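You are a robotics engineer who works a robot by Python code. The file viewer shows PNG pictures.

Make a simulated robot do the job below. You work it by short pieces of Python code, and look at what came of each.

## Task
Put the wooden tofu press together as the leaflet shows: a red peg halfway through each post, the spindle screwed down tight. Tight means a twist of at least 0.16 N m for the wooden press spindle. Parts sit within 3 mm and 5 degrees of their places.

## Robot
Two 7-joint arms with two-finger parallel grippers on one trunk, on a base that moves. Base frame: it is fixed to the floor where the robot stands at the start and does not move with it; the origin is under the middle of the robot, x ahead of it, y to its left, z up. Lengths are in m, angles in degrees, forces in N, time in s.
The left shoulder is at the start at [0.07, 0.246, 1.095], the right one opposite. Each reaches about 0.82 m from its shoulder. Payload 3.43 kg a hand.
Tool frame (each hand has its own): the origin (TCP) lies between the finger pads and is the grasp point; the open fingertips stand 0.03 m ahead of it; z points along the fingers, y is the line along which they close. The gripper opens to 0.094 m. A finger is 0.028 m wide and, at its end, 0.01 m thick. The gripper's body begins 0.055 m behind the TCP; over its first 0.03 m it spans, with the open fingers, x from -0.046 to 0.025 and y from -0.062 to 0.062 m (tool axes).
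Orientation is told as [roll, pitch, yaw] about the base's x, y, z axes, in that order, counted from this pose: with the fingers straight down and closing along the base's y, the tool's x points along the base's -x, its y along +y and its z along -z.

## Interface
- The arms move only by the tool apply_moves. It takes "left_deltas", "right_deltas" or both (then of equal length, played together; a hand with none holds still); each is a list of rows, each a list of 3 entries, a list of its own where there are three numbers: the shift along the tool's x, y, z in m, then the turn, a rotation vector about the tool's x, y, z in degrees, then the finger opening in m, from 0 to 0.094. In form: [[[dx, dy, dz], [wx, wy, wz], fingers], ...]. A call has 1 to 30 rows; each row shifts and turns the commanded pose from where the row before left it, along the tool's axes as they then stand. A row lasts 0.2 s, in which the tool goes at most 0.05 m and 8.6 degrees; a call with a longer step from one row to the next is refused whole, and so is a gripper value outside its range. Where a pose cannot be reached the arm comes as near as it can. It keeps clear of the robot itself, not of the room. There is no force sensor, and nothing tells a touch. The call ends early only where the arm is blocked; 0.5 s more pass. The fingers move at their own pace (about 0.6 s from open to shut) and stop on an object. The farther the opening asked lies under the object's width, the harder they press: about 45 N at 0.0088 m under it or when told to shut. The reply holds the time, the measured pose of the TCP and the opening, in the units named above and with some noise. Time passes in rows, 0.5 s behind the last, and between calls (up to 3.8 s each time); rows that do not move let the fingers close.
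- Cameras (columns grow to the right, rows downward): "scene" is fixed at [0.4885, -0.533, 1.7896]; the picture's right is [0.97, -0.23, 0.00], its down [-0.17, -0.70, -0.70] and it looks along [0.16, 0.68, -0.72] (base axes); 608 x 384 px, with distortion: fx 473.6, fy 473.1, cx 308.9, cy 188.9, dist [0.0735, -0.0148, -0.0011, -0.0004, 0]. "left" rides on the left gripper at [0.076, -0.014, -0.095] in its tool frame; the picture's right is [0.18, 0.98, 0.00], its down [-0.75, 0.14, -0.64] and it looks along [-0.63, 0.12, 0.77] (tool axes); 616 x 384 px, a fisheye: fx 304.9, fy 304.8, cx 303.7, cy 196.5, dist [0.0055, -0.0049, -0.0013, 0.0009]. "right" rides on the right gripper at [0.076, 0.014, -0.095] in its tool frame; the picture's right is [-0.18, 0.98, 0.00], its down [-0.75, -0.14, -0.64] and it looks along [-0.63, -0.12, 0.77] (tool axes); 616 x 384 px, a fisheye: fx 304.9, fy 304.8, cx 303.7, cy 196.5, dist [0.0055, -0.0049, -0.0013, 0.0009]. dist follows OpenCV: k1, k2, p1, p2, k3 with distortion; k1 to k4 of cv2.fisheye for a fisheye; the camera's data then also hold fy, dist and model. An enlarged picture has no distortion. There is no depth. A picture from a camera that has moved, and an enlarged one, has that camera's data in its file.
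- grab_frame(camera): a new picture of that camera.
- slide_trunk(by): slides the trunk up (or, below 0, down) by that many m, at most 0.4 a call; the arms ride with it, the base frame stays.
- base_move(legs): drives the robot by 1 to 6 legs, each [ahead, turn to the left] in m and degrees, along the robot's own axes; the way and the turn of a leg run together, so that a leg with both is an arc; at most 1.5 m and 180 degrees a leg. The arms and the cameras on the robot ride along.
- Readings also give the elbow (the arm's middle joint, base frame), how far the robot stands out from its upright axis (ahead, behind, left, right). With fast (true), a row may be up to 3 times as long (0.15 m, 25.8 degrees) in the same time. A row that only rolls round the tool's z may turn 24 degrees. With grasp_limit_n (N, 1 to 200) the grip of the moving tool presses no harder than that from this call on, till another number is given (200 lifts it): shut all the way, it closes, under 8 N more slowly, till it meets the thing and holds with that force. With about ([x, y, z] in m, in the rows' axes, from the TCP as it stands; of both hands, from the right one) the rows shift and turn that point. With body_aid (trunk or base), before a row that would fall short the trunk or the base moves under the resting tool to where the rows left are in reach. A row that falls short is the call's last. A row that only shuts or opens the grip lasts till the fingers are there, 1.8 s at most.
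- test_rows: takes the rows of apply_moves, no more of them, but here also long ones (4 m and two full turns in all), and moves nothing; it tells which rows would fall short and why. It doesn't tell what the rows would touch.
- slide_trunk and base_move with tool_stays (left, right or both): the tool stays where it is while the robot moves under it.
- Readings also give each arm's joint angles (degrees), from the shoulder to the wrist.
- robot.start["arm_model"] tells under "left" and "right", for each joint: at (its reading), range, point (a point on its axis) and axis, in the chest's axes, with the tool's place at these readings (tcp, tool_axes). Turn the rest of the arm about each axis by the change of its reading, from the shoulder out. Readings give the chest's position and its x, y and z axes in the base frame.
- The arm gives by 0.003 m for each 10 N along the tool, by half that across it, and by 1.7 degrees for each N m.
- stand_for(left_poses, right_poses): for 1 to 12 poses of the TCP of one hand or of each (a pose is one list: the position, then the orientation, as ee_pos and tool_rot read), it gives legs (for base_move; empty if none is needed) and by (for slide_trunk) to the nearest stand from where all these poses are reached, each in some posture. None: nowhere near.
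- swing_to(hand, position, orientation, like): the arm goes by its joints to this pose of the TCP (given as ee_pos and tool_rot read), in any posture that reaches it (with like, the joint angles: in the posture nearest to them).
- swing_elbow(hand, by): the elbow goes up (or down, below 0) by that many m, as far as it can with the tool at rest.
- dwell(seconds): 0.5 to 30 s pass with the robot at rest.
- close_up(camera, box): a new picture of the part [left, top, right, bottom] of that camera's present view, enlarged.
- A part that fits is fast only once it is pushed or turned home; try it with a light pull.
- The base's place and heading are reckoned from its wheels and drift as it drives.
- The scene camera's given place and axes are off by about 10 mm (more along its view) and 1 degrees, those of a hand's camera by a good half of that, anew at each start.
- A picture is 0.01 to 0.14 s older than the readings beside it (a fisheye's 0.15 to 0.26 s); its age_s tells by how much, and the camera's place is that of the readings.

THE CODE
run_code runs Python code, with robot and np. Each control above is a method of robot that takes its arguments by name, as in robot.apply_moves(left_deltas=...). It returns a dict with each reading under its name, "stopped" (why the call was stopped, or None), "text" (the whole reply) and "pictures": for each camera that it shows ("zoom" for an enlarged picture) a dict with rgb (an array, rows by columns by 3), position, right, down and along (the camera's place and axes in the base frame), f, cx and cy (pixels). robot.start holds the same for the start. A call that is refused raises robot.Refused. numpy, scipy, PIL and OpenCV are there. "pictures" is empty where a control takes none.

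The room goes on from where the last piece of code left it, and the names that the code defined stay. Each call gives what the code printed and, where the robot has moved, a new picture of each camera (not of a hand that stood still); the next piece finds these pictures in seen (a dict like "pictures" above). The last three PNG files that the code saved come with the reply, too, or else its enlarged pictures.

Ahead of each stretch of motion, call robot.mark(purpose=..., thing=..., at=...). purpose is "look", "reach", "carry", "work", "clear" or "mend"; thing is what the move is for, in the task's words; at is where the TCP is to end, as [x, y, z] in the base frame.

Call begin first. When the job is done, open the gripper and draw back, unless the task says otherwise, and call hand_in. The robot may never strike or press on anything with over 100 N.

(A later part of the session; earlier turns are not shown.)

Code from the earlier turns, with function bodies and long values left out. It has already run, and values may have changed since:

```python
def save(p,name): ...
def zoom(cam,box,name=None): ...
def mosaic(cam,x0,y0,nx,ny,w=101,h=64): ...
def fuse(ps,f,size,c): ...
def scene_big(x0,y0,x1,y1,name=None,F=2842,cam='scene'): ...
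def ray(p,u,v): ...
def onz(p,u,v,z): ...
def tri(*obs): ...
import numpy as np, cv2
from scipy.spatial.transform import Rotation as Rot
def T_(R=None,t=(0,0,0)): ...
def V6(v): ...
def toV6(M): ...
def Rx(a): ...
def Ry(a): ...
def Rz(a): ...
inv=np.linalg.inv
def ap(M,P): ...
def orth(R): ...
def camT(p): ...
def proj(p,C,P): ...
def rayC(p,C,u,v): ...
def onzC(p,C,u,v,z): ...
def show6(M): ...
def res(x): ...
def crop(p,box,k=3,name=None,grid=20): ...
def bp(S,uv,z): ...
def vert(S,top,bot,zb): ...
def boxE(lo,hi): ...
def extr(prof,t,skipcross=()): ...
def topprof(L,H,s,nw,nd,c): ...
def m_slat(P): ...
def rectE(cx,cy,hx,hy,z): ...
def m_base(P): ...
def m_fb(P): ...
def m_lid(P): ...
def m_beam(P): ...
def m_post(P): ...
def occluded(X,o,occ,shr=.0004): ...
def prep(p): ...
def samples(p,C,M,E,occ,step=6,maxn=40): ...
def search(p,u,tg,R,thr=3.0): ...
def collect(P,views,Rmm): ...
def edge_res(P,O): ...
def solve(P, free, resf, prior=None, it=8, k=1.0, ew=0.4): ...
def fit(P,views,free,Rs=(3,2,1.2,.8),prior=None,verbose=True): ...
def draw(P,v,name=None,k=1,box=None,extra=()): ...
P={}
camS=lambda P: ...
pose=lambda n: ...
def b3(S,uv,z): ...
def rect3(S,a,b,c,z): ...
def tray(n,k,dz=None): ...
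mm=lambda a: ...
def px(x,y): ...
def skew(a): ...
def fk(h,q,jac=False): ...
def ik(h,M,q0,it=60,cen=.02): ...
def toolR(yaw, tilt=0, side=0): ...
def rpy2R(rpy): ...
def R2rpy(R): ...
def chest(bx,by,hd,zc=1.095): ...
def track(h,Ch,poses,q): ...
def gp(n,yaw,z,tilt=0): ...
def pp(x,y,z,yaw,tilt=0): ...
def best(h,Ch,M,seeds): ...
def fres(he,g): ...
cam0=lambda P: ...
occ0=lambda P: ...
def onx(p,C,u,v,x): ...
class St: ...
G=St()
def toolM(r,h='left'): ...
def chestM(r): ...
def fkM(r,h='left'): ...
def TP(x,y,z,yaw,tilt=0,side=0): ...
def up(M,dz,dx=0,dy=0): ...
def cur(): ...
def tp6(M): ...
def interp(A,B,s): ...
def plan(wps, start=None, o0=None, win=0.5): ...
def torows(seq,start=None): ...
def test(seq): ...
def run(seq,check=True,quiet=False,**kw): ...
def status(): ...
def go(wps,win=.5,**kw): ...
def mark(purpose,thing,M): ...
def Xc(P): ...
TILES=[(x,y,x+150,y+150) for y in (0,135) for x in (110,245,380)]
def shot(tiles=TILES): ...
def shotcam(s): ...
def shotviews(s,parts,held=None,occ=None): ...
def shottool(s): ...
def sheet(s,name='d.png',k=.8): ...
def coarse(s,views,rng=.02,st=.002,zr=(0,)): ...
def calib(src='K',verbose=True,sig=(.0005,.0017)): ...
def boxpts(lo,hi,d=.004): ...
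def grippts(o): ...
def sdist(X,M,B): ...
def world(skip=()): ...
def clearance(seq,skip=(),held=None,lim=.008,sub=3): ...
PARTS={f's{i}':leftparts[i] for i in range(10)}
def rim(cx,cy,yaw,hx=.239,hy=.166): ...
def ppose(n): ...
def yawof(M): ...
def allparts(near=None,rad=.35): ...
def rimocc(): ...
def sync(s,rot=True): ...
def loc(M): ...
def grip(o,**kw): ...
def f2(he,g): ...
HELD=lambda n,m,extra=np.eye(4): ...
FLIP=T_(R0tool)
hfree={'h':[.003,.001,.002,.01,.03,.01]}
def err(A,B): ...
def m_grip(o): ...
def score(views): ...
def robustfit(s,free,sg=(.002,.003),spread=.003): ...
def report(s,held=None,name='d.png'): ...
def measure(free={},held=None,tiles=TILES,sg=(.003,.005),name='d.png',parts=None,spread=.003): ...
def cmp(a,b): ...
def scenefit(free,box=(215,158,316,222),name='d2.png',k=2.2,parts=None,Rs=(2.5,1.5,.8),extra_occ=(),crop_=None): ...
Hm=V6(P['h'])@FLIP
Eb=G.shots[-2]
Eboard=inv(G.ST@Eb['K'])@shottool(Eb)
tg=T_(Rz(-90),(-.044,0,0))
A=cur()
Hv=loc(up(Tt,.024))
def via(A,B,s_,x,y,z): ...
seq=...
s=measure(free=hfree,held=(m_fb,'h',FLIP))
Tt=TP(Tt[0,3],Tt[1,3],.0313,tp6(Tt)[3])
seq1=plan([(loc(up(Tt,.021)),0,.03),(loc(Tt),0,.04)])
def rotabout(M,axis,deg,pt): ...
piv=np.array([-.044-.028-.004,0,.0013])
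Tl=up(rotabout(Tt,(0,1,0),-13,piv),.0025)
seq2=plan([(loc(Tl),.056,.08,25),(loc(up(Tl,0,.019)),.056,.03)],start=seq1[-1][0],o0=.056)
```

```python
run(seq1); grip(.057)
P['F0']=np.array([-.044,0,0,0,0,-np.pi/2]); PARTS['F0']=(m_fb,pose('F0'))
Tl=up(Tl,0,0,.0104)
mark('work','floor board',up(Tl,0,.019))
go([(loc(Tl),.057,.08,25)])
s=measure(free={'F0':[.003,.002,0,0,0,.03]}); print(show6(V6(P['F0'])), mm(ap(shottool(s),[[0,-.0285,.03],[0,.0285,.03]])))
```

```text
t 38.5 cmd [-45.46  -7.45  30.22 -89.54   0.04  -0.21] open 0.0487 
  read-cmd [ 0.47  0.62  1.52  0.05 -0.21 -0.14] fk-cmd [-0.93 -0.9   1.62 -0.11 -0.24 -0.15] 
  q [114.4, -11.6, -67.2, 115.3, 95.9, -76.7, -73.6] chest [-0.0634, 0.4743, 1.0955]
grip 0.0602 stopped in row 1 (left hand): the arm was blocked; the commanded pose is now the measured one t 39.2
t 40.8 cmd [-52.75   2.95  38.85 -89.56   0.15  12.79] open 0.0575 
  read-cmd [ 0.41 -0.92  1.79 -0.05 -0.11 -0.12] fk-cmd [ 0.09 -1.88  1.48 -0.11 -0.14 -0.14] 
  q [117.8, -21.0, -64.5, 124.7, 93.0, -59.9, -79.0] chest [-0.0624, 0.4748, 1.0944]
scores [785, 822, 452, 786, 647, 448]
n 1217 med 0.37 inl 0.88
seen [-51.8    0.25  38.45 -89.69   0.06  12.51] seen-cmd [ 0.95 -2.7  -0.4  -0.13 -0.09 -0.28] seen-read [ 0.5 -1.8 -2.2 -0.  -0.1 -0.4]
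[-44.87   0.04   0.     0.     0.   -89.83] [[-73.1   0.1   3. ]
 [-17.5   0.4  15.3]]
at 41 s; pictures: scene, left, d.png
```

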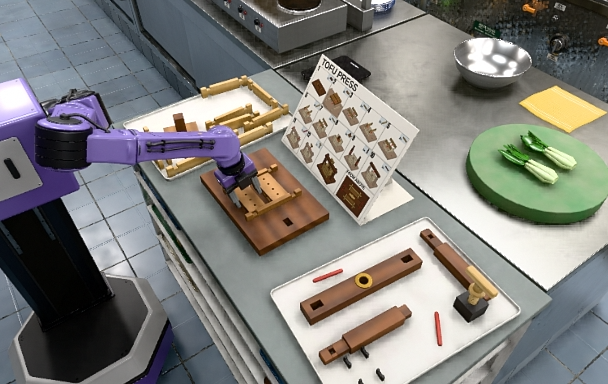

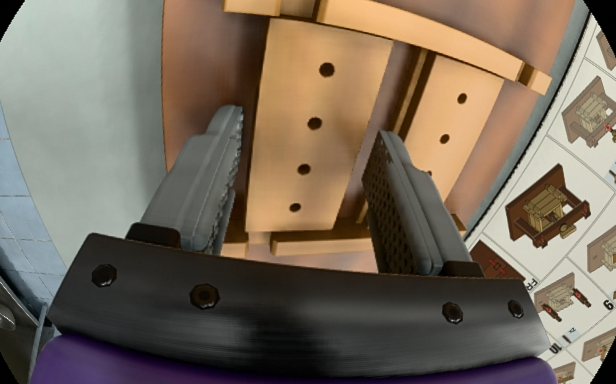

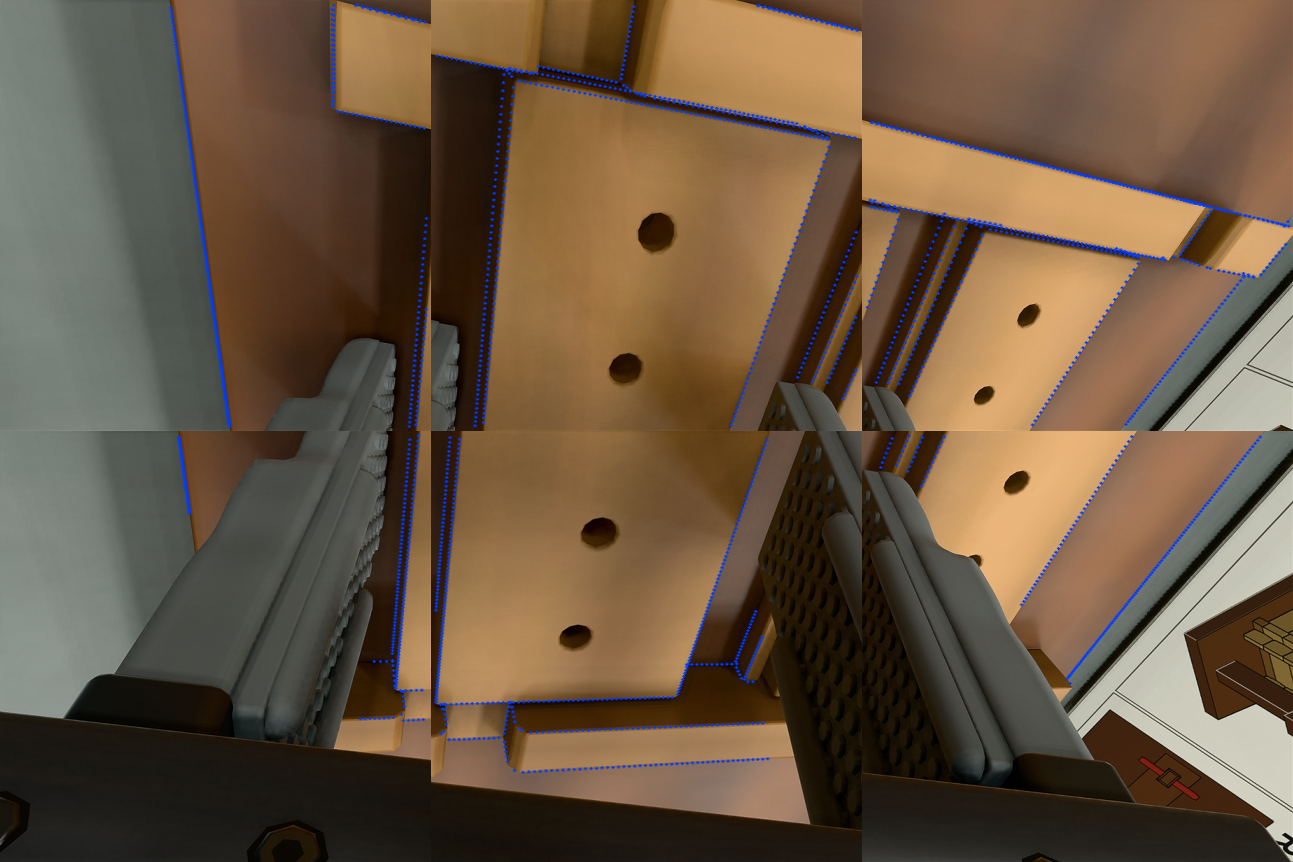

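```python
for st,K,r in G.log[-7:]:
    print(r['clock'],show6(chestM(r)),np.array(r['chest axes'])[2],r['right_ee_pos'],r['left_ee_pos'],r['left_tool_rot'],r['left_joint angles'],r['robot x, y, heading'])
print(G.log[-2][2]['text'])
```

```text
29.6 [ -63.    476.6  1094.5    -0.01    0.01  -69.2 ] [0.0003 0.     1.    ] [-0.2133, -0.1466, 1.1365] [0.2914, 0.7864, 0.8991] [0.0, 0.0, 28.3] [146.5, 55.2, -131.0, 133.1, 95.6, -75.6, -77.2] [-0.0644, 0.4767, -69.2]
31.4 [ -62.3   476.5  1094.      0.02    0.02  -69.2 ] [-0.0002 -0.0004  1.    ] [-0.2137, -0.1471, 1.1363] [0.2904, 0.7883, 0.8548] [0.0, 0.0, 28.9] [146.6, 61.4, -124.8, 131.9, 103.1, -72.1, -81.6] [-0.0644, 0.4767, -69.2]
32.4 [ -62.3   476.7  1094.      0.01    0.01  -69.2 ] [-0.0001 -0.0002  1.    ] [-0.2136, -0.1469, 1.1365] [0.2905, 0.7886, 0.855] [-0.1, 0.0, 28.9] [146.6, 61.5, -124.9, 131.8, 103.1, -72.3, -81.4] [-0.0644, 0.4767, -69.2]
37.0 [ -62.1   476.7  1094.1    -0.      0.01  -69.2 ] [ 0.0001 -0.0002  1.    ] [-0.2135, -0.1469, 1.1365] [0.5467, 0.3433, 0.904] [0.3, 0.0, -69.4] [116.9, -12.8, -69.1, 115.3, 93.1, -78.8, -71.6] [-0.0644, 0.4767, -69.2]
38.5 [ -63.4   474.3  1095.5     0.02    0.01  -69.2 ] [-0.0002 -0.0002  1.    ] [-0.2138, -0.1469, 1.1365] [0.5462, 0.3453, 0.8806] [0.0, 0.0, -69.0] [114.4, -11.6, -67.2, 115.3, 95.9, -76.7, -73.6] [-0.0644, 0.4767, -69.2]
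39.2 [ -63.1   474.3  1095.4    -0.      0.01  -69.2 ] [ 0.0001 -0.0002  1.    ] [-0.2134, -0.1469, 1.1365] [0.5459, 0.3451, 0.8803] [0.0, 0.1, -69.0] [114.4, -11.7, -67.2, 115.3, 95.8, -76.7, -73.5] [-0.0644, 0.4767, -69.2]
40.8 [ -62.4  474.8 1094.4   -0.     0.   -69.2] [0.0001 0.     1.    ] [-0.2135, -0.1467, 1.1365] [0.5362, 0.351, 0.8895] [12.9, -0.2, -69.0] [117.8, -21.0, -64.5, 124.7, 93.0, -59.9, -79.0] [-0.0644, 0.4767, -69.2]
clock: 39.2
left_ee_pos: [0.5459, 0.3451, 0.8803]
left_tool_rot: [0.0, 0.1, -69.0]
left_opening: 0.0602
left_joint angles: [114.4, -11.7, -67.2, 115.3, 95.8, -76.7, -73.5]
left_elbow: [0.2571, 0.2357, 1.2045]
right_ee_pos: [-0.2134, -0.1469, 1.1365]
right_tool_rot: [-0.1, 0.1, -69.2]
right_opening: 0.0938
right_joint angles: [153.2, -7.5, -29.1, 77.1, 49.4, -99.2, 4.0]
right_elbow: [-0.192, 0.1889, 1.3394]
left joints allow a turn about the tool's z of: [100.0, -240.0]
trunk travel left (down, up): [-0.675, 0.165]
robot x, y, heading: [-0.0644, 0.4767, -69.2]
stands out: [0.574, 0.272, 0.573, 0.425]
chest position: [-0.0631, 0.4743, 1.0954]
chest axes: [[0.3551, -0.9348, -0.0002], [0.9348, 0.3551, -0.0001], [0.0001, -0.0002, 1.0]]
stopped in row 1 (left hand): the arm was blocked; the commanded pose is now the measured one
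at 41 s; pictures: none, as the robot has not moved
```

```python
def grip(o,**kw):
    r=robot.apply_moves(left_deltas=[[[0,0,0],[0,0,0],o]],**kw); G.r=r; G.o=o; G.hw=r['left_opening']
    G.log.append((G.stand,G.K.copy(),{k:v for k,v in r.items() if k!='pictures'})); print('grip',r['left_opening'],r['stopped'],'t',r['clock']); return r
A=cur()
go([(up(A,.0008,.0195),.057,.03)])
s=measure(free={'F0':[.02,.002,0,0,0,.03]},name=None) if False else None
P['F0'][0]=-.0285
s=measure(free={'F0':[.003,.002,0,0,0,.03],'F1':[.003,.002,0,0,0,.03]}); print(show6(V6(P['F0'])),show6(V6(P['F1'])))
```

```text
t 42.4 cmd [-33.25   2.95  39.65 -89.56   0.15  12.79] open 0.0575 
  read-cmd [ 0.72 -0.27  1.29 -0.05 -0.01 -0.12] fk-cmd [-0.22 -0.53  2.17 -0.1  -0.1  -0.15] 
  q [122.1, -14.7, -62.1, 121.9, 86.3, -54.5, -80.3] chest [-0.0629, 0.4748, 1.0961]
scores [800, 831, 568, 637, 860, 891]
n 1136 med 0.25 inl 0.96
seen [-32.87   1.01  39.86 -89.65  -0.01  12.92] seen-cmd [ 0.38 -1.94  0.21 -0.09 -0.16  0.13] seen-read [-0.3 -1.7 -1.1  0.  -0.2  0.1]
[-29.28   0.28   0.     0.     0.   -89.55] [ 27.67  -0.34   0.     0.     0.   -89.65]
at 43 s; pictures: scene, left, d.png
```

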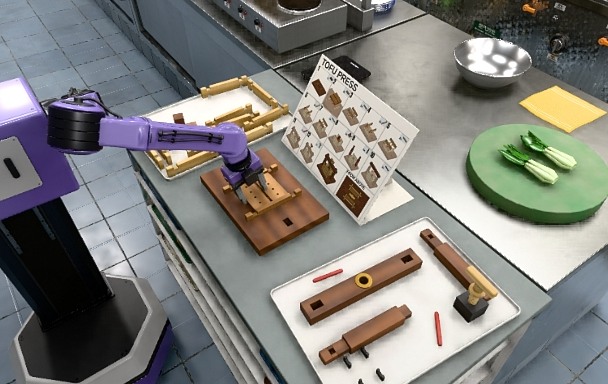

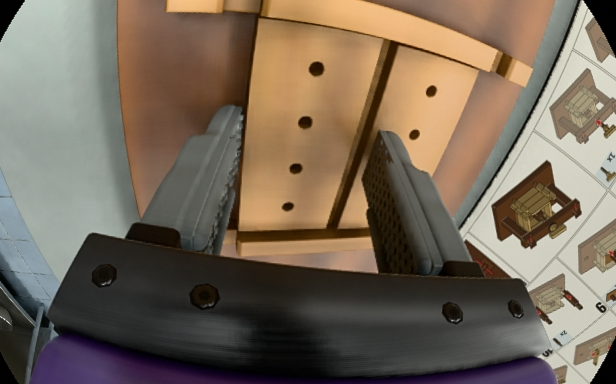

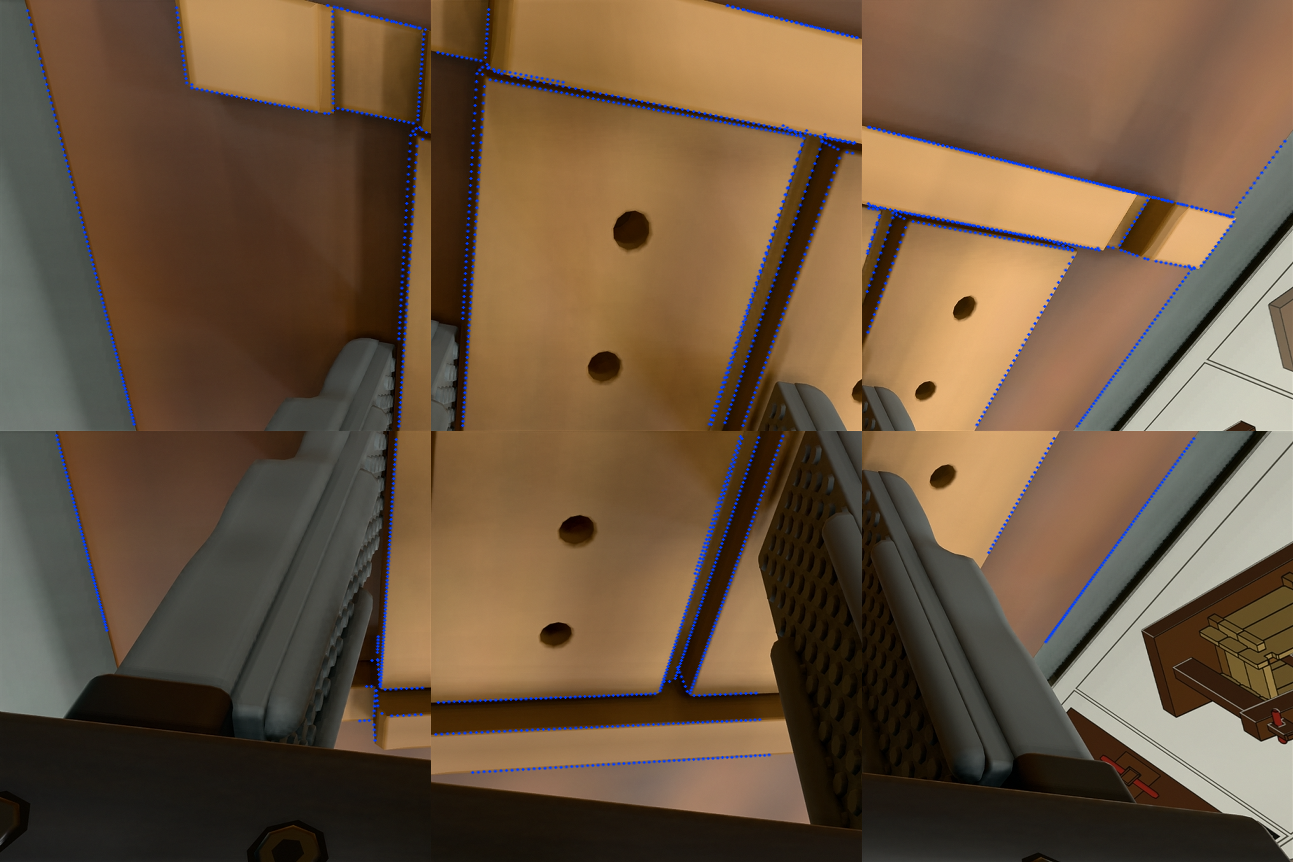

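```python
Kc=G.K.copy(); A_old=cur()
for src in ('r','K'): x,ST,e=calib(src,verbose=12,sig=(.001,.0025))
P['he'][:]=x[:6]; G.ST=ST
def Eof(s): return inv(G.ST@s['K'])@shottool(s)
def Enear(M,n=2):
    S=[s for s in G.shots if s['stand']==G.stand and s.get('ok',True) and not s.get('contact')]
    d=np.array([np.linalg.norm(shottool(s)[:3,3]-M[:3,3])+.002*abs(tp6(shottool(s))[3]-tp6(M)[3])+.004*(len(G.shots)-s['id']) for s in S])
    w=1/(d+.03)**3; w/=w.sum()
    off=sum(a*(shottool(s)[:3,3]-(G.ST@s['K'])[:3,3]) for a,s in zip(w,S)); rv=sum(a*toV6(Eof(s))[3:] for a,s in zip(w,S))
    return T_(Rot.from_rotvec(rv).as_matrix(),M[:3,:3].T@off)
def slatgrasp(n,ref,dx=0,depth=.019):
    M=ppose(n); y=yawof(M)
    while y-ref>90: y-=180
    while y-ref<-90: y+=180
    return TP(*ap(M,[dx,0,.036-depth+.03]),y)
Gs=slatgrasp('s9',-90); A=cur(); G.E=Enear(Gs); Hv=loc(up(Gs,.035))
A1=up(A,0,.0013)
seq=[(A1,.057)]+plan([(up(A1,.03,-.006),.057,.08),(via(A,Hv,.3,.03,.12,.10),.026,.2),(up(Hv,.035),.026,.22),(Hv,.026,.12)],start=A1)
P['F0'][0]+=.0012
clearance(seq,lim=.015)
mark('reach','slat',Gs)
run(seq)
s=measure(free={'s9':[.002,.002,0,0,0,.02]})
```

```text
he [-1.63  3.64 10.61  0.71 -0.06  0.2 ] fing [0.0139 0.0012 0.03  ] scale 0.0006 +- 0.0016
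[[ 0.    0.   -0.74  0.09 -0.05 -0.  ]
 [-0.94  0.17 -0.13 -0.1  -0.31  0.04]
 [-0.36 -1.37 -0.64 -0.16 -0.13 -0.2 ]
 [ 0.95  0.26  0.2  -0.11 -0.08 -0.09]
 [ 0.51 -0.29 -1.4  -0.04  0.32  0.02]
 [-0.17  2.43  1.22  0.13  0.03  0.21]
 [ 2.09 -0.9  -0.08  0.05 -0.12  0.03]
 [ 0.17 -0.03  1.07  0.01  0.01  0.09]
 [-1.03  1.09  1.86 -0.2   0.01  0.06]
 [ 0.21 -0.21  2.46 -0.01  0.   -0.05]
 [ 0.1  -0.08 -1.68  0.04  0.37 -0.05]
 [-0.76 -0.   -0.58  0.12 -0.14 -0.01]]
he [-1.55  3.6  10.57  0.69 -0.12  0.32] fing [0.0139 0.0012 0.03  ] scale -0.0001 +- 0.0014
[[ 0.   -0.   -0.88  0.06 -0.02 -0.  ]
 [-1.99  0.54 -0.3  -0.09 -0.27  0.1 ]
 [ 0.09 -0.18 -1.94 -0.23  0.33 -0.23]
 [ 0.25  0.17  1.25 -0.26  0.04 -0.08]
 [-0.43 -0.18 -1.45  0.12  0.09  0.15]
 [ 2.15  0.26 -0.66  0.05 -0.23  0.35]
 [ 1.38 -0.59 -0.87  0.03 -0.14  0.01]
 [ 0.69 -0.12  1.58 -0.08  0.08  0.07]
 [-0.24  0.7   0.83 -0.24  0.02 -0.18]
 [ 0.1  -0.65  1.62 -0.01 -0.2  -0.03]
 [-0.52 -0.32  0.15 -0.03  0.29 -0.11]
 [-1.09  0.38  0.75  0.05 -0.11 -0.07]]
rows 20 clear {('grip', 'B'): (0.7, 0), ('grip', 'F1'): (4.5, 0), ('grip', 'F0'): (-1.5, 0)}
t 47.0 cmd [256.4  420.4   56.66 -87.78   0.02   0.13] open 0.0261 
  read-cmd [-0.12 -0.97  1.68  0.13 -0.16 -0.1 ] fk-cmd [ 0.14  0.4   2.5   0.15 -0.19 -0.08] 
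  q [151.2, 76.8, -125.1, 45.4, 93.0, -96.5, -93.1] chest [-0.0621, 0.4765, 1.0935]
scores [338, 337, 168, 336, 188, 346]
n 530 med 0.36 inl 0.89
seen [255.48 419.56  57.83 -87.95  -0.09   0.14] seen-cmd [-0.92 -0.84  1.17 -0.17 -0.11  0.01] seen-read [-0.8  0.1 -0.5 -0.1  0.  -0.2]
at 47 s; pictures: scene, left, d.png
```

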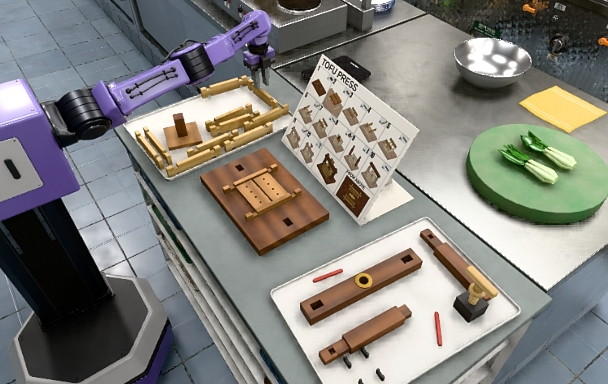

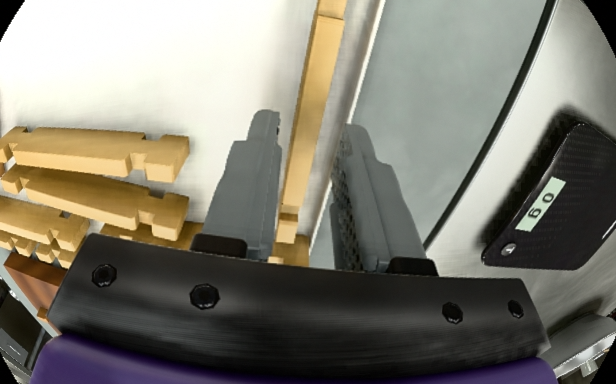

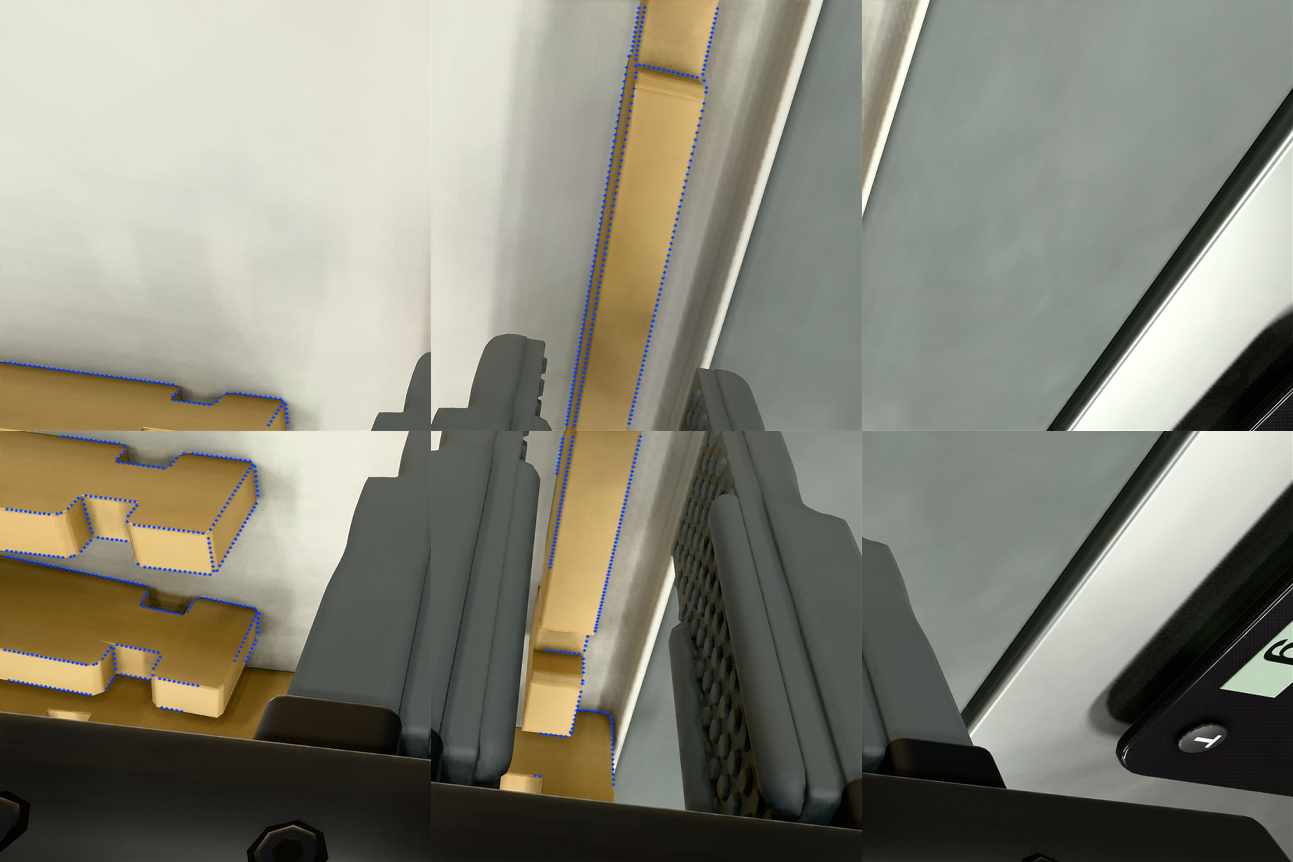

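```python
def pickslat(n,ref,o=.026,depth=.019,dx=0):
    Gs=slatgrasp(n,ref,dx,depth)
    seq=plan([(loc(up(Gs,.024)),o,.05),(loc(Gs),o,.06)]); c=clearance(seq,lim=.005)
    run(seq,quiet=True); grip(0); assert .008<G.hw<.014
    s=measure(free={n:[.002,.002,0,0,0,.02]},name='d2.png',spread=0)
    H=inv(shottool(s))@ppose(n); G.flip=FLIP if H[0,0]<0 else FLIP@T_(Rz(180))
    P['h']=toV6(H@inv(G.flip)); print('in hand',show6(V6(P['h']))); del PARTS[n]; return H
H=pickslat('s9',-90)
```

```text
rows 6 clear {}
grip 0.0113 None t 49.2
scores [206, 206]
n 306 med 0.23 inl 0.91
seen [258.04 421.48  22.08 -87.66  -0.02   0.21] seen-cmd [ 0.73  0.07  1.97  0.02 -0.13  0.22] seen-read [ 0.4  0.9 -2.   0.2  0.2 -0.1]
in hand [-0.83 -0.51 47.78  0.21 -0.02  0.27]
at 49 s; pictures: scene, left, d2.png
```

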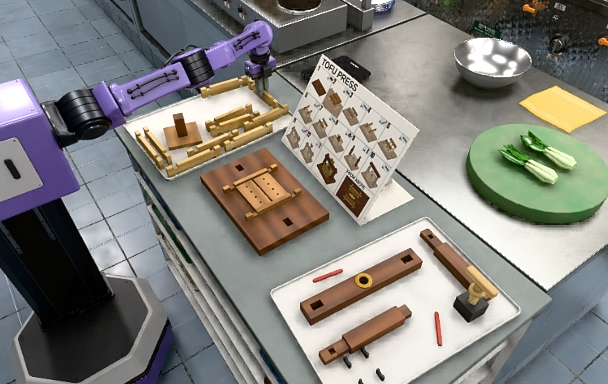

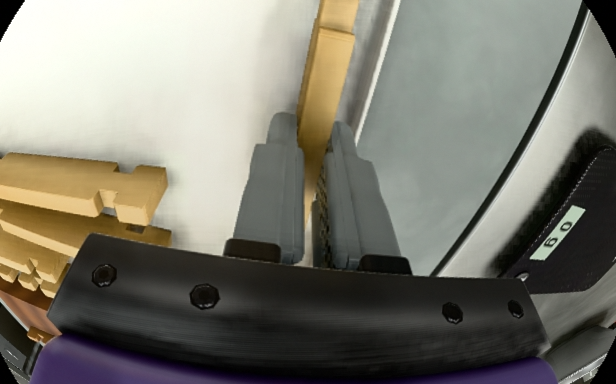

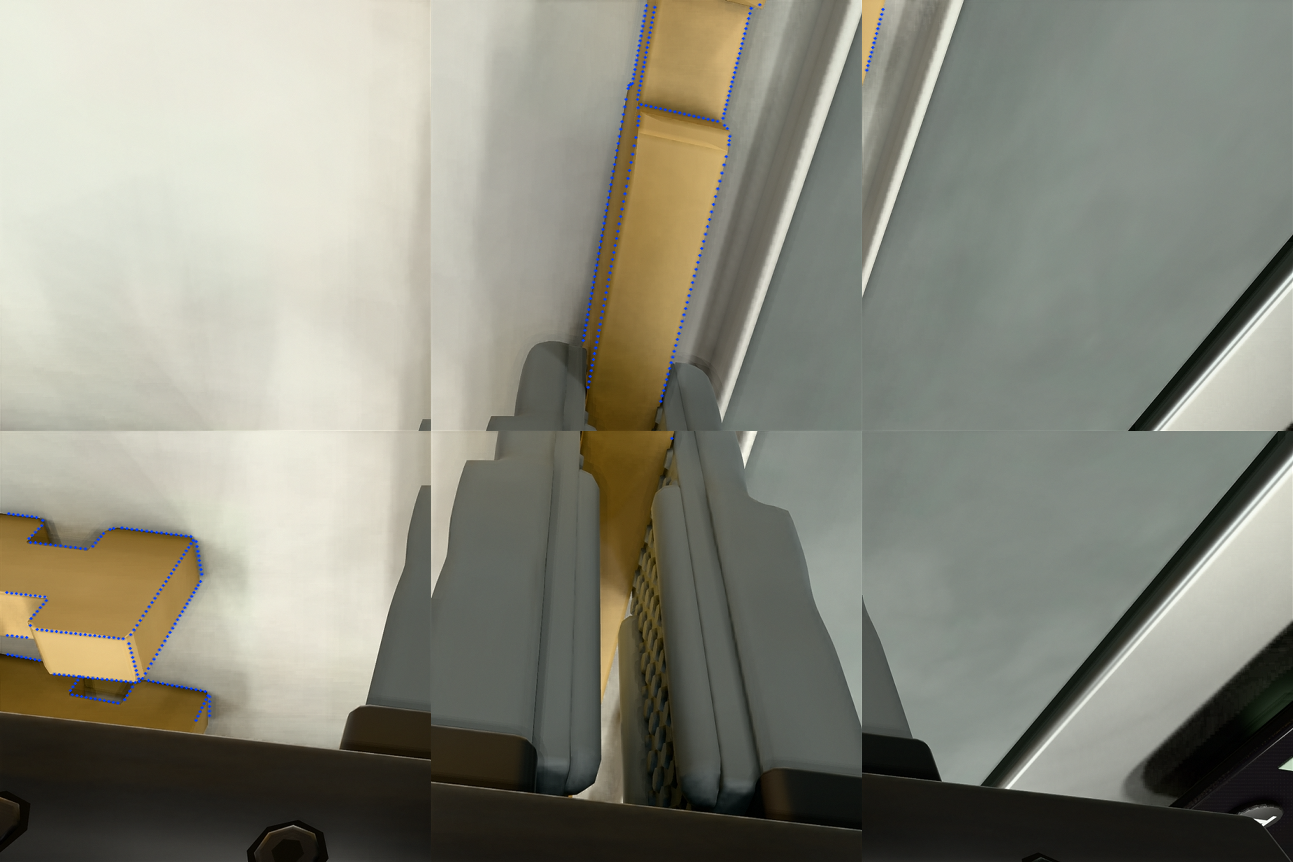

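```python
hs={'h':[.001,.0006,.0005,.005,.006,.006]}
def slattarget(k,side,yaw=None):
    # k: layer 0..4 (steps 3..7); side +1/-1
    z=.018*k
    if k%2==0: return T_(Rz(-90),(side*.0611,0,z))
    return T_(Rz(0),(0,side*.0611,z))
def tooltarget(tg):
    H=V6(P['h'])@G.flip
    if H[0,0]>0: tg=tg@T_(Rz(180))
    return tg@inv(H)
def carryslat(tg,vias,lift=.06):
    Tt=tooltarget(tg); A=cur(); G.E=Enear(up(Tt,.023)); Hv=loc(up(Tt,.024)); H=V6(P['h'])@G.flip
    zc=max(A[2,3]+lift,Hv[2,3]+.02); A1=up(A,lift)
    pts=[A1[:3,3]]+[np.array([x,y,zc]) for x,y in vias]+[up(Hv,.02)[:3,3]]; L=np.cumsum([np.linalg.norm(b-a) for a,b in zip(pts[:-1],pts[1:])])
    w=[(A1,0,.12)]+[(via(A,Hv,l/L[-1],*p),0,.22) for l,p in zip(L,pts[1:])]+[(Hv,0,.1)]
    seq=plan(w); c=clearance(seq,held=(m_slat(P)[1],H),lim=.012)
    mark('carry','slat',Tt); return seq
tg=slattarget(0,1)
seq=carryslat(tg,[(.11,.28)])
run(seq)
s=measure(free=hs,held=(m_slat,'h',G.flip))
```

```text
rows 18 clear {('grip', 'rimL'): (10.8, 0), ('held', 'table'): (-1.3, 0), ('held', 'B'): (6.0, 17)}
t 53.2 cmd [ 60.46   0.94  71.62 -89.83  -0.01   0.12] open 0.0112 
  read-cmd [ 0.18 -0.12  1.51  0.09  0.02  0.15] fk-cmd [ 0.07 -0.35  0.63  0.11  0.09  0.09] 
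  q [117.5, 6.7, -73.4, 96.7, 86.6, -81.8, -70.9] chest [-0.0621, 0.4751, 1.0947]
scores [391, 683, 446, 679, 393, 358]
n 1019 med 0.36 inl 0.86
seen [ 60.14   1.16  73.09 -89.71  -0.4   -0.13] seen-cmd [-0.32  0.22  1.47  0.12 -0.39 -0.25] seen-read [-0.5  0.3 -0.  -0.  -0.3 -0.2]
h [-1.02 -0.35 47.98  0.28 -0.12  0.16] part [ 59.69   0.47  25.1   -0.41   0.28 -89.88]
at 53 s; pictures: scene, left, d.png
```

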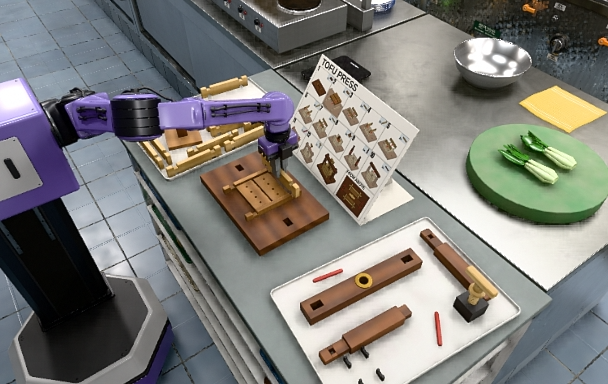

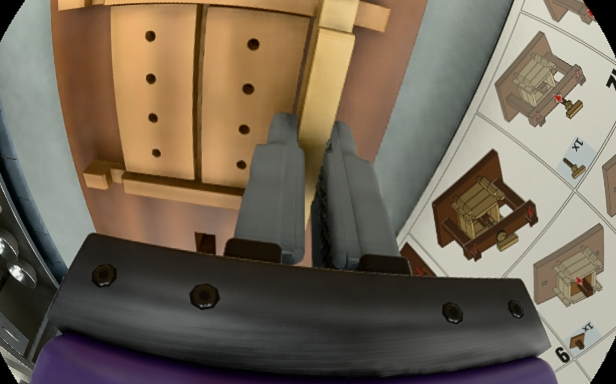

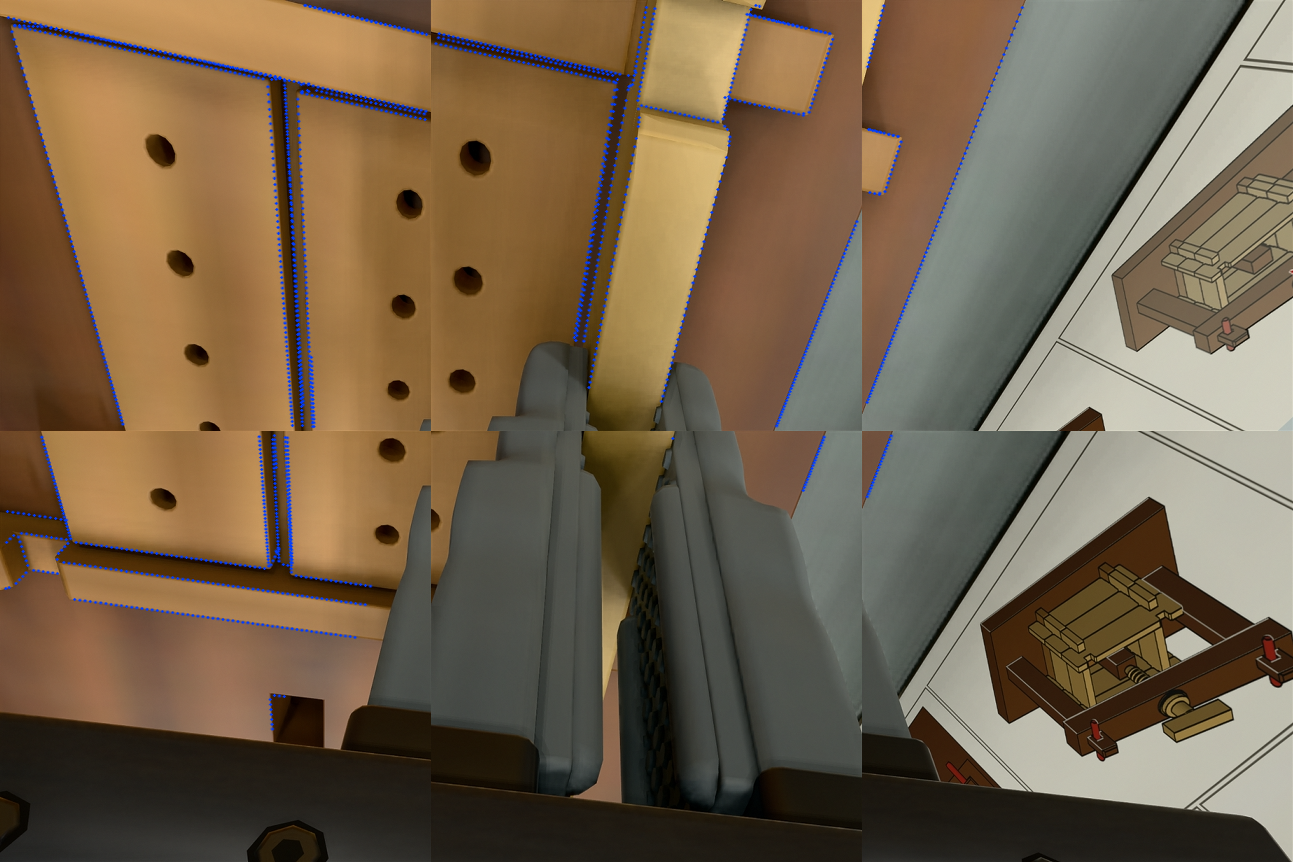

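```python
def armocc(r):
    F,J,pts=fk('left',r['left_joint angles'],True); W=ap(G.ST@chestM(r),pts); out=[]
    for a,b,w in ((W[1],W[3],.065),(W[3],W[5],.055),(W[5],W[6],.055)):
        d=b-a; L=np.linalg.norm(d); z=d/L; x=np.cross(z,[0.3,0.1,1]); x/=np.linalg.norm(x)
        out.append((T_(np.c_[x,np.cross(z,x),z],a),np.array([((-w,-w,-w),(w,w,L+w))])))
    return out
def sceneview(s,center=None,big=False):
    c=shottool(s)[:3,3]-[0,0,.04] if center is None else center
    u=proj(robot.start['pictures']['scene'],camS(P),np.array(c)).round().astype(int)
    S=scene_big(int(u[0]-50),int(u[1]-55),int(u[0]+51),int(u[1]+55)) if big else zoom('scene',[int(u[0]-50),int(u[1]-32),int(u[0]+51),int(u[1]+32)])
    v0=s['views'][0]; ao=armocc(s['r'])
    v=dict(p=S,cam=camS,parts=v0['parts'],occ=lambda P:v0['occ'](P)+ao+[(shottool(s),np.array([((-.055,-.03,-.14),(-.02,.03,-.058)),((.03,-.04,-.14),(.1,.02,-.08))]))],step=4)
    s['vs']=v; return v
def measure(free={},held=None,tiles=TILES,sg=(.003,.005),name='d.png',parts=None,spread=.003,scene=False,center=None,big=False):
    s=shot(tiles); s['Eprev']=G.E.copy(); shotviews(s,parts or allparts(),held,rimocc())
    s['sd']=robustfit(s,free,sg,spread)
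    if scene:
        v=sceneview(s,center,big); fr={s['key']:[sg[0]]*3+[sg[1]]*3}; fr.update(free)
        if held: print('hand only',show6(shottool(s)@V6(P[held[1]])@held[2]))
        s['sd'],O=fit(P,s['views']+[v],fr,Rs=(1.5,1,.7),prior={s['key']:np.zeros(6)}); draw(P,v,'d2.png',2 if not big else 1.7)
    report(s,held,name)
    for n in free:
        if n!='h' and len(P[n])==6: print(n,show6(V6(P[n])))
    return s
flat=[.002,.002,0,0,0,.02]
v=sceneview(s); fr={s['key']:[.003]*3+[.005]*3,'F0':flat,'F1':flat}; fr.update(hs)
sd,O=fit(P,s['views']+[v],fr,Rs=(2,1.5,1,.7)); report(s,(m_slat,'h',G.flip),None); print(show6(V6(P['F0'])),show6(V6(P['F1']))); draw(P,v,'d2.png',2.4);
```

```text
n 1694 med 0.4 inl 0.91
seen [ 60.17   1.35  72.71 -89.67  -0.19  -0.01] seen-cmd [-0.29  0.41  1.09  0.16 -0.18 -0.13] seen-read [-0.5  0.5 -0.4  0.  -0.1 -0.1]
h [-1.13 -0.39 49.27  0.39 -0.02  0.29] part [ 59.77   0.37  23.44  -0.4    0.16 -89.96]
[-27.27   0.34   0.     0.     0.   -89.52] [ 27.72   0.15   0.     0.     0.   -89.65]
at 53 s; pictures: d2.png
```

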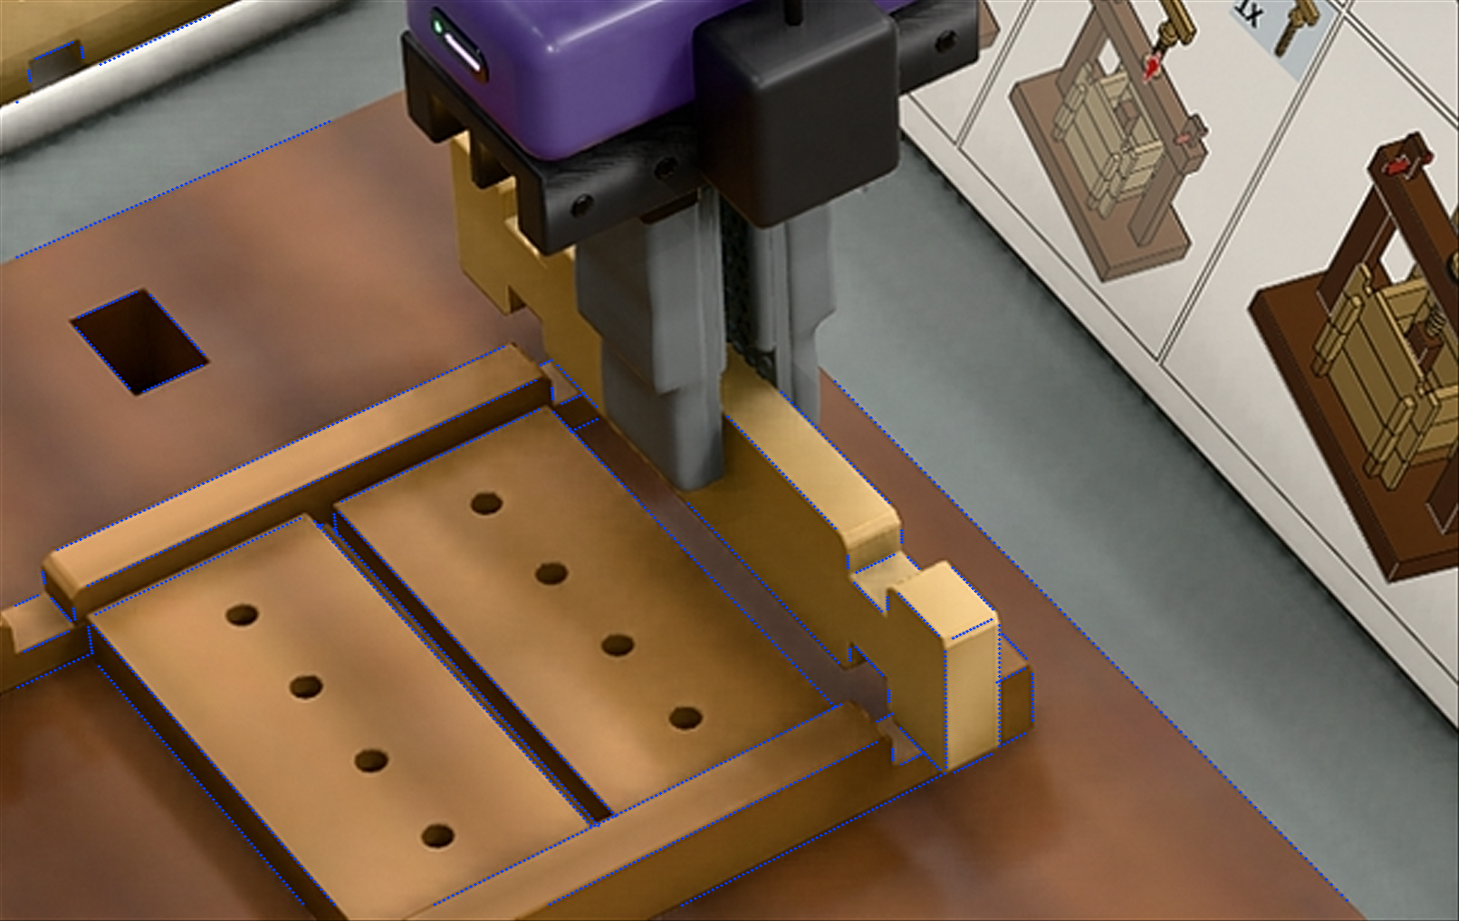

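```python
def lowerslat(tg,zend=.0004):
    Tt=tooltarget(tg)
    go([(loc(up(Tt,.019)),0,.025),(loc(up(Tt,zend)),0,.035)],quiet=True)
    s=measure(free=hs,held=(m_slat,'h',G.flip),scene=True,name=None,spread=.002); s['contact']=True
    D=s['part']; print('off target',mm(D[:3,3]-tg[:3,3]),'chest',show6(chestM(G.r))[3:5]); return s
s=lowerslat(tg)
```

```text
scores [720, 721, 453, 721, 721, 720]
n 933 med 0.22 inl 0.92
hand only [ 61.36  -0.28   2.12  -0.06   0.03 -90.28]
n 1576 med 0.29 inl 0.93
seen [ 61.3    0.81  51.31 -90.12  -0.     0.44] seen-cmd [-0.16  0.1   2.72 -0.25 -0.15 -0.07] seen-read [-0.6  0.8  0.8  0.1 -0.2 -0.1]
h [-1.13 -0.27 49.39  0.41 -0.03  0.16] part [ 61.4   -0.32   1.92   0.03  -0.02 -90.27]
off target [ 0.3 -0.3  1.9] chest [-0.01  0.01]
at 55 s; pictures: scene, left, d2.png
```

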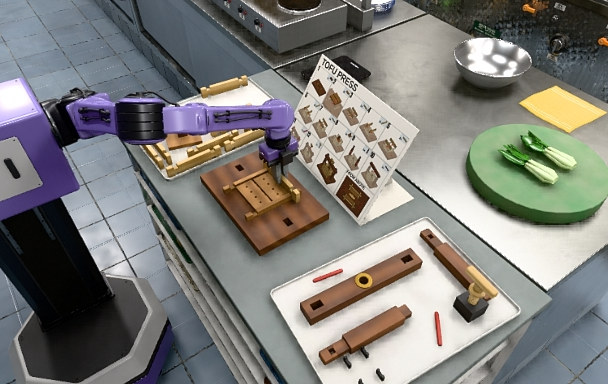

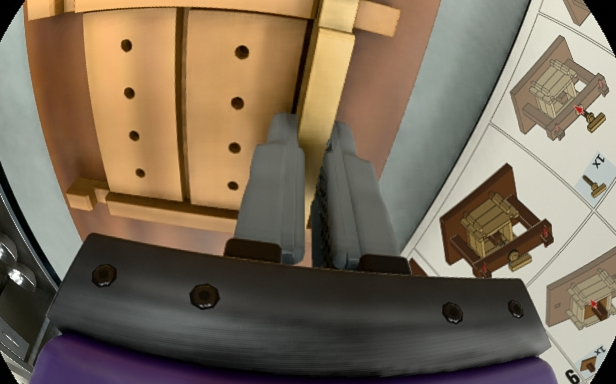

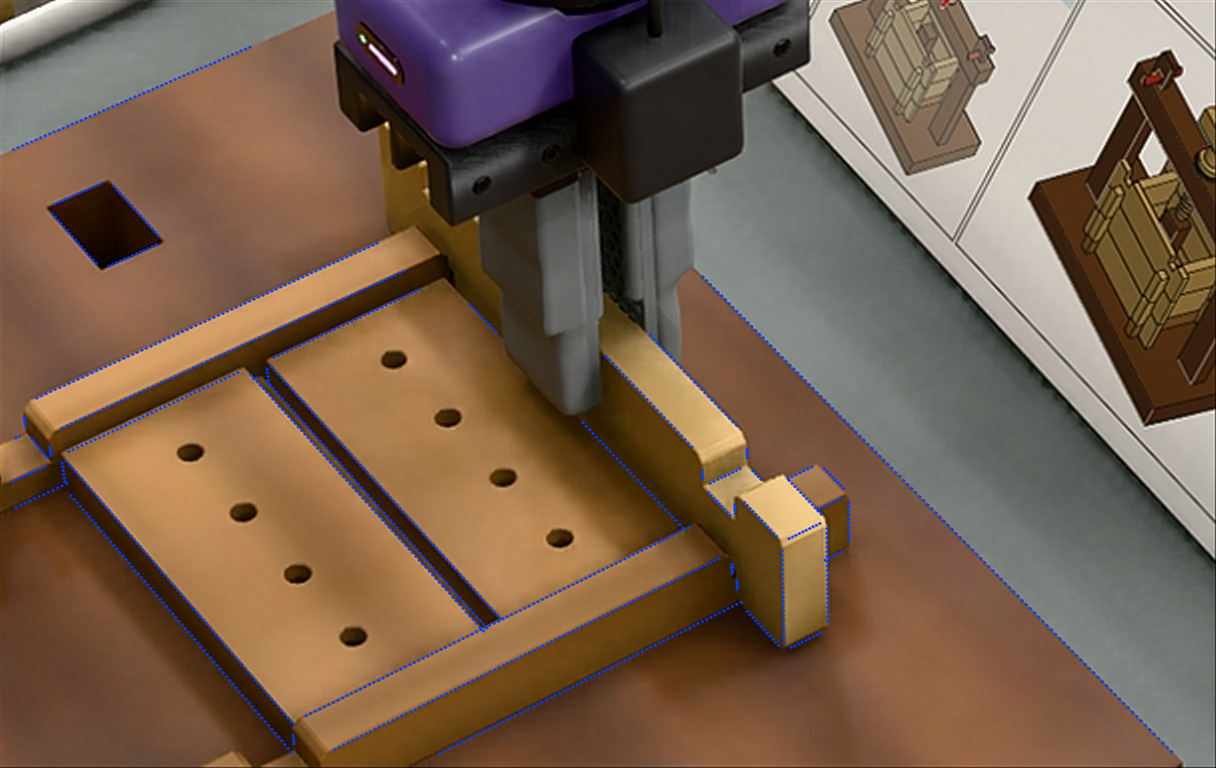

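```python
def releaseslat(name,tg,s,o=.024):
    dz=s['part'][2,3]-tg[2,3]
    if dz>.0008: run([(up(cur(),-dz),0)],quiet=True)
    mark('clear','slat',up(cur(),.035)); grip(o)
    P[name]=toV6(tg); PARTS[name]=(m_slat,pose(name))
def reachslat(n,ref,vias,o=.026,lift=.035,zc=None,depth=.019,dx=0):
    Gs=slatgrasp(n,ref,dx,depth); A=cur(); G.E=Enear(Gs); Hv=loc(up(Gs,.035)); A1=up(A,lift)
    zc=zc or A1[2,3]
    pts=[A1[:3,3]]+[np.array([x,y,zc]) for x,y in vias]+[up(Hv,.02)[:3,3]]; L=np.cumsum([np.linalg.norm(b-a) for a,b in zip(pts[:-1],pts[1:])])
    w=[(A1,None,.1)]+[(via(A,Hv,l/L[-1],*p),o,.22) for l,p in zip(L,pts[1:])]+[(Hv,o,.1)]
    seq=plan(w); c=clearance(seq,lim=.012); mark('reach','slat',Gs)
    assert all(v[0]>2 for v in c.values()),c
    run(seq,quiet=True); return measure(free={n:flat})
releaseslat('A0',tg,s)
s=reachslat('s8',0,[(.1,.2)],lift=.04)
scenefit({'A0':[.002,.002,.002,.01,.01,.01]});
```

```text
grip 0.0242 None t 55.8
rows 19 clear {('grip', 'F1'): (6.2, 0), ('grip', 'A0'): (4.9, 2)}
scores [163, 164, 132, 105, 111, 39]
n 191 med 0.1 inl 0.99
seen [171.56 539.26  59.26  -5.17   0.1   -0.05] seen-cmd [ 0.2   0.33  2.7   0.01  0.04 -0.16] seen-read [-1.5  1.   0.4  0.  -0.1  0. ]
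s8 [171.22 538.66 -24.5    0.     0.    -5.23]
n 980 med 0.33 inl 0.91
A0 [ 61.57  -0.16  -0.1    0.23   0.02 -90.26] [0.7 1.2 1.3 4.6 4.1 1.4]
at 60 s; pictures: scene, left, d.png, d2.png
```

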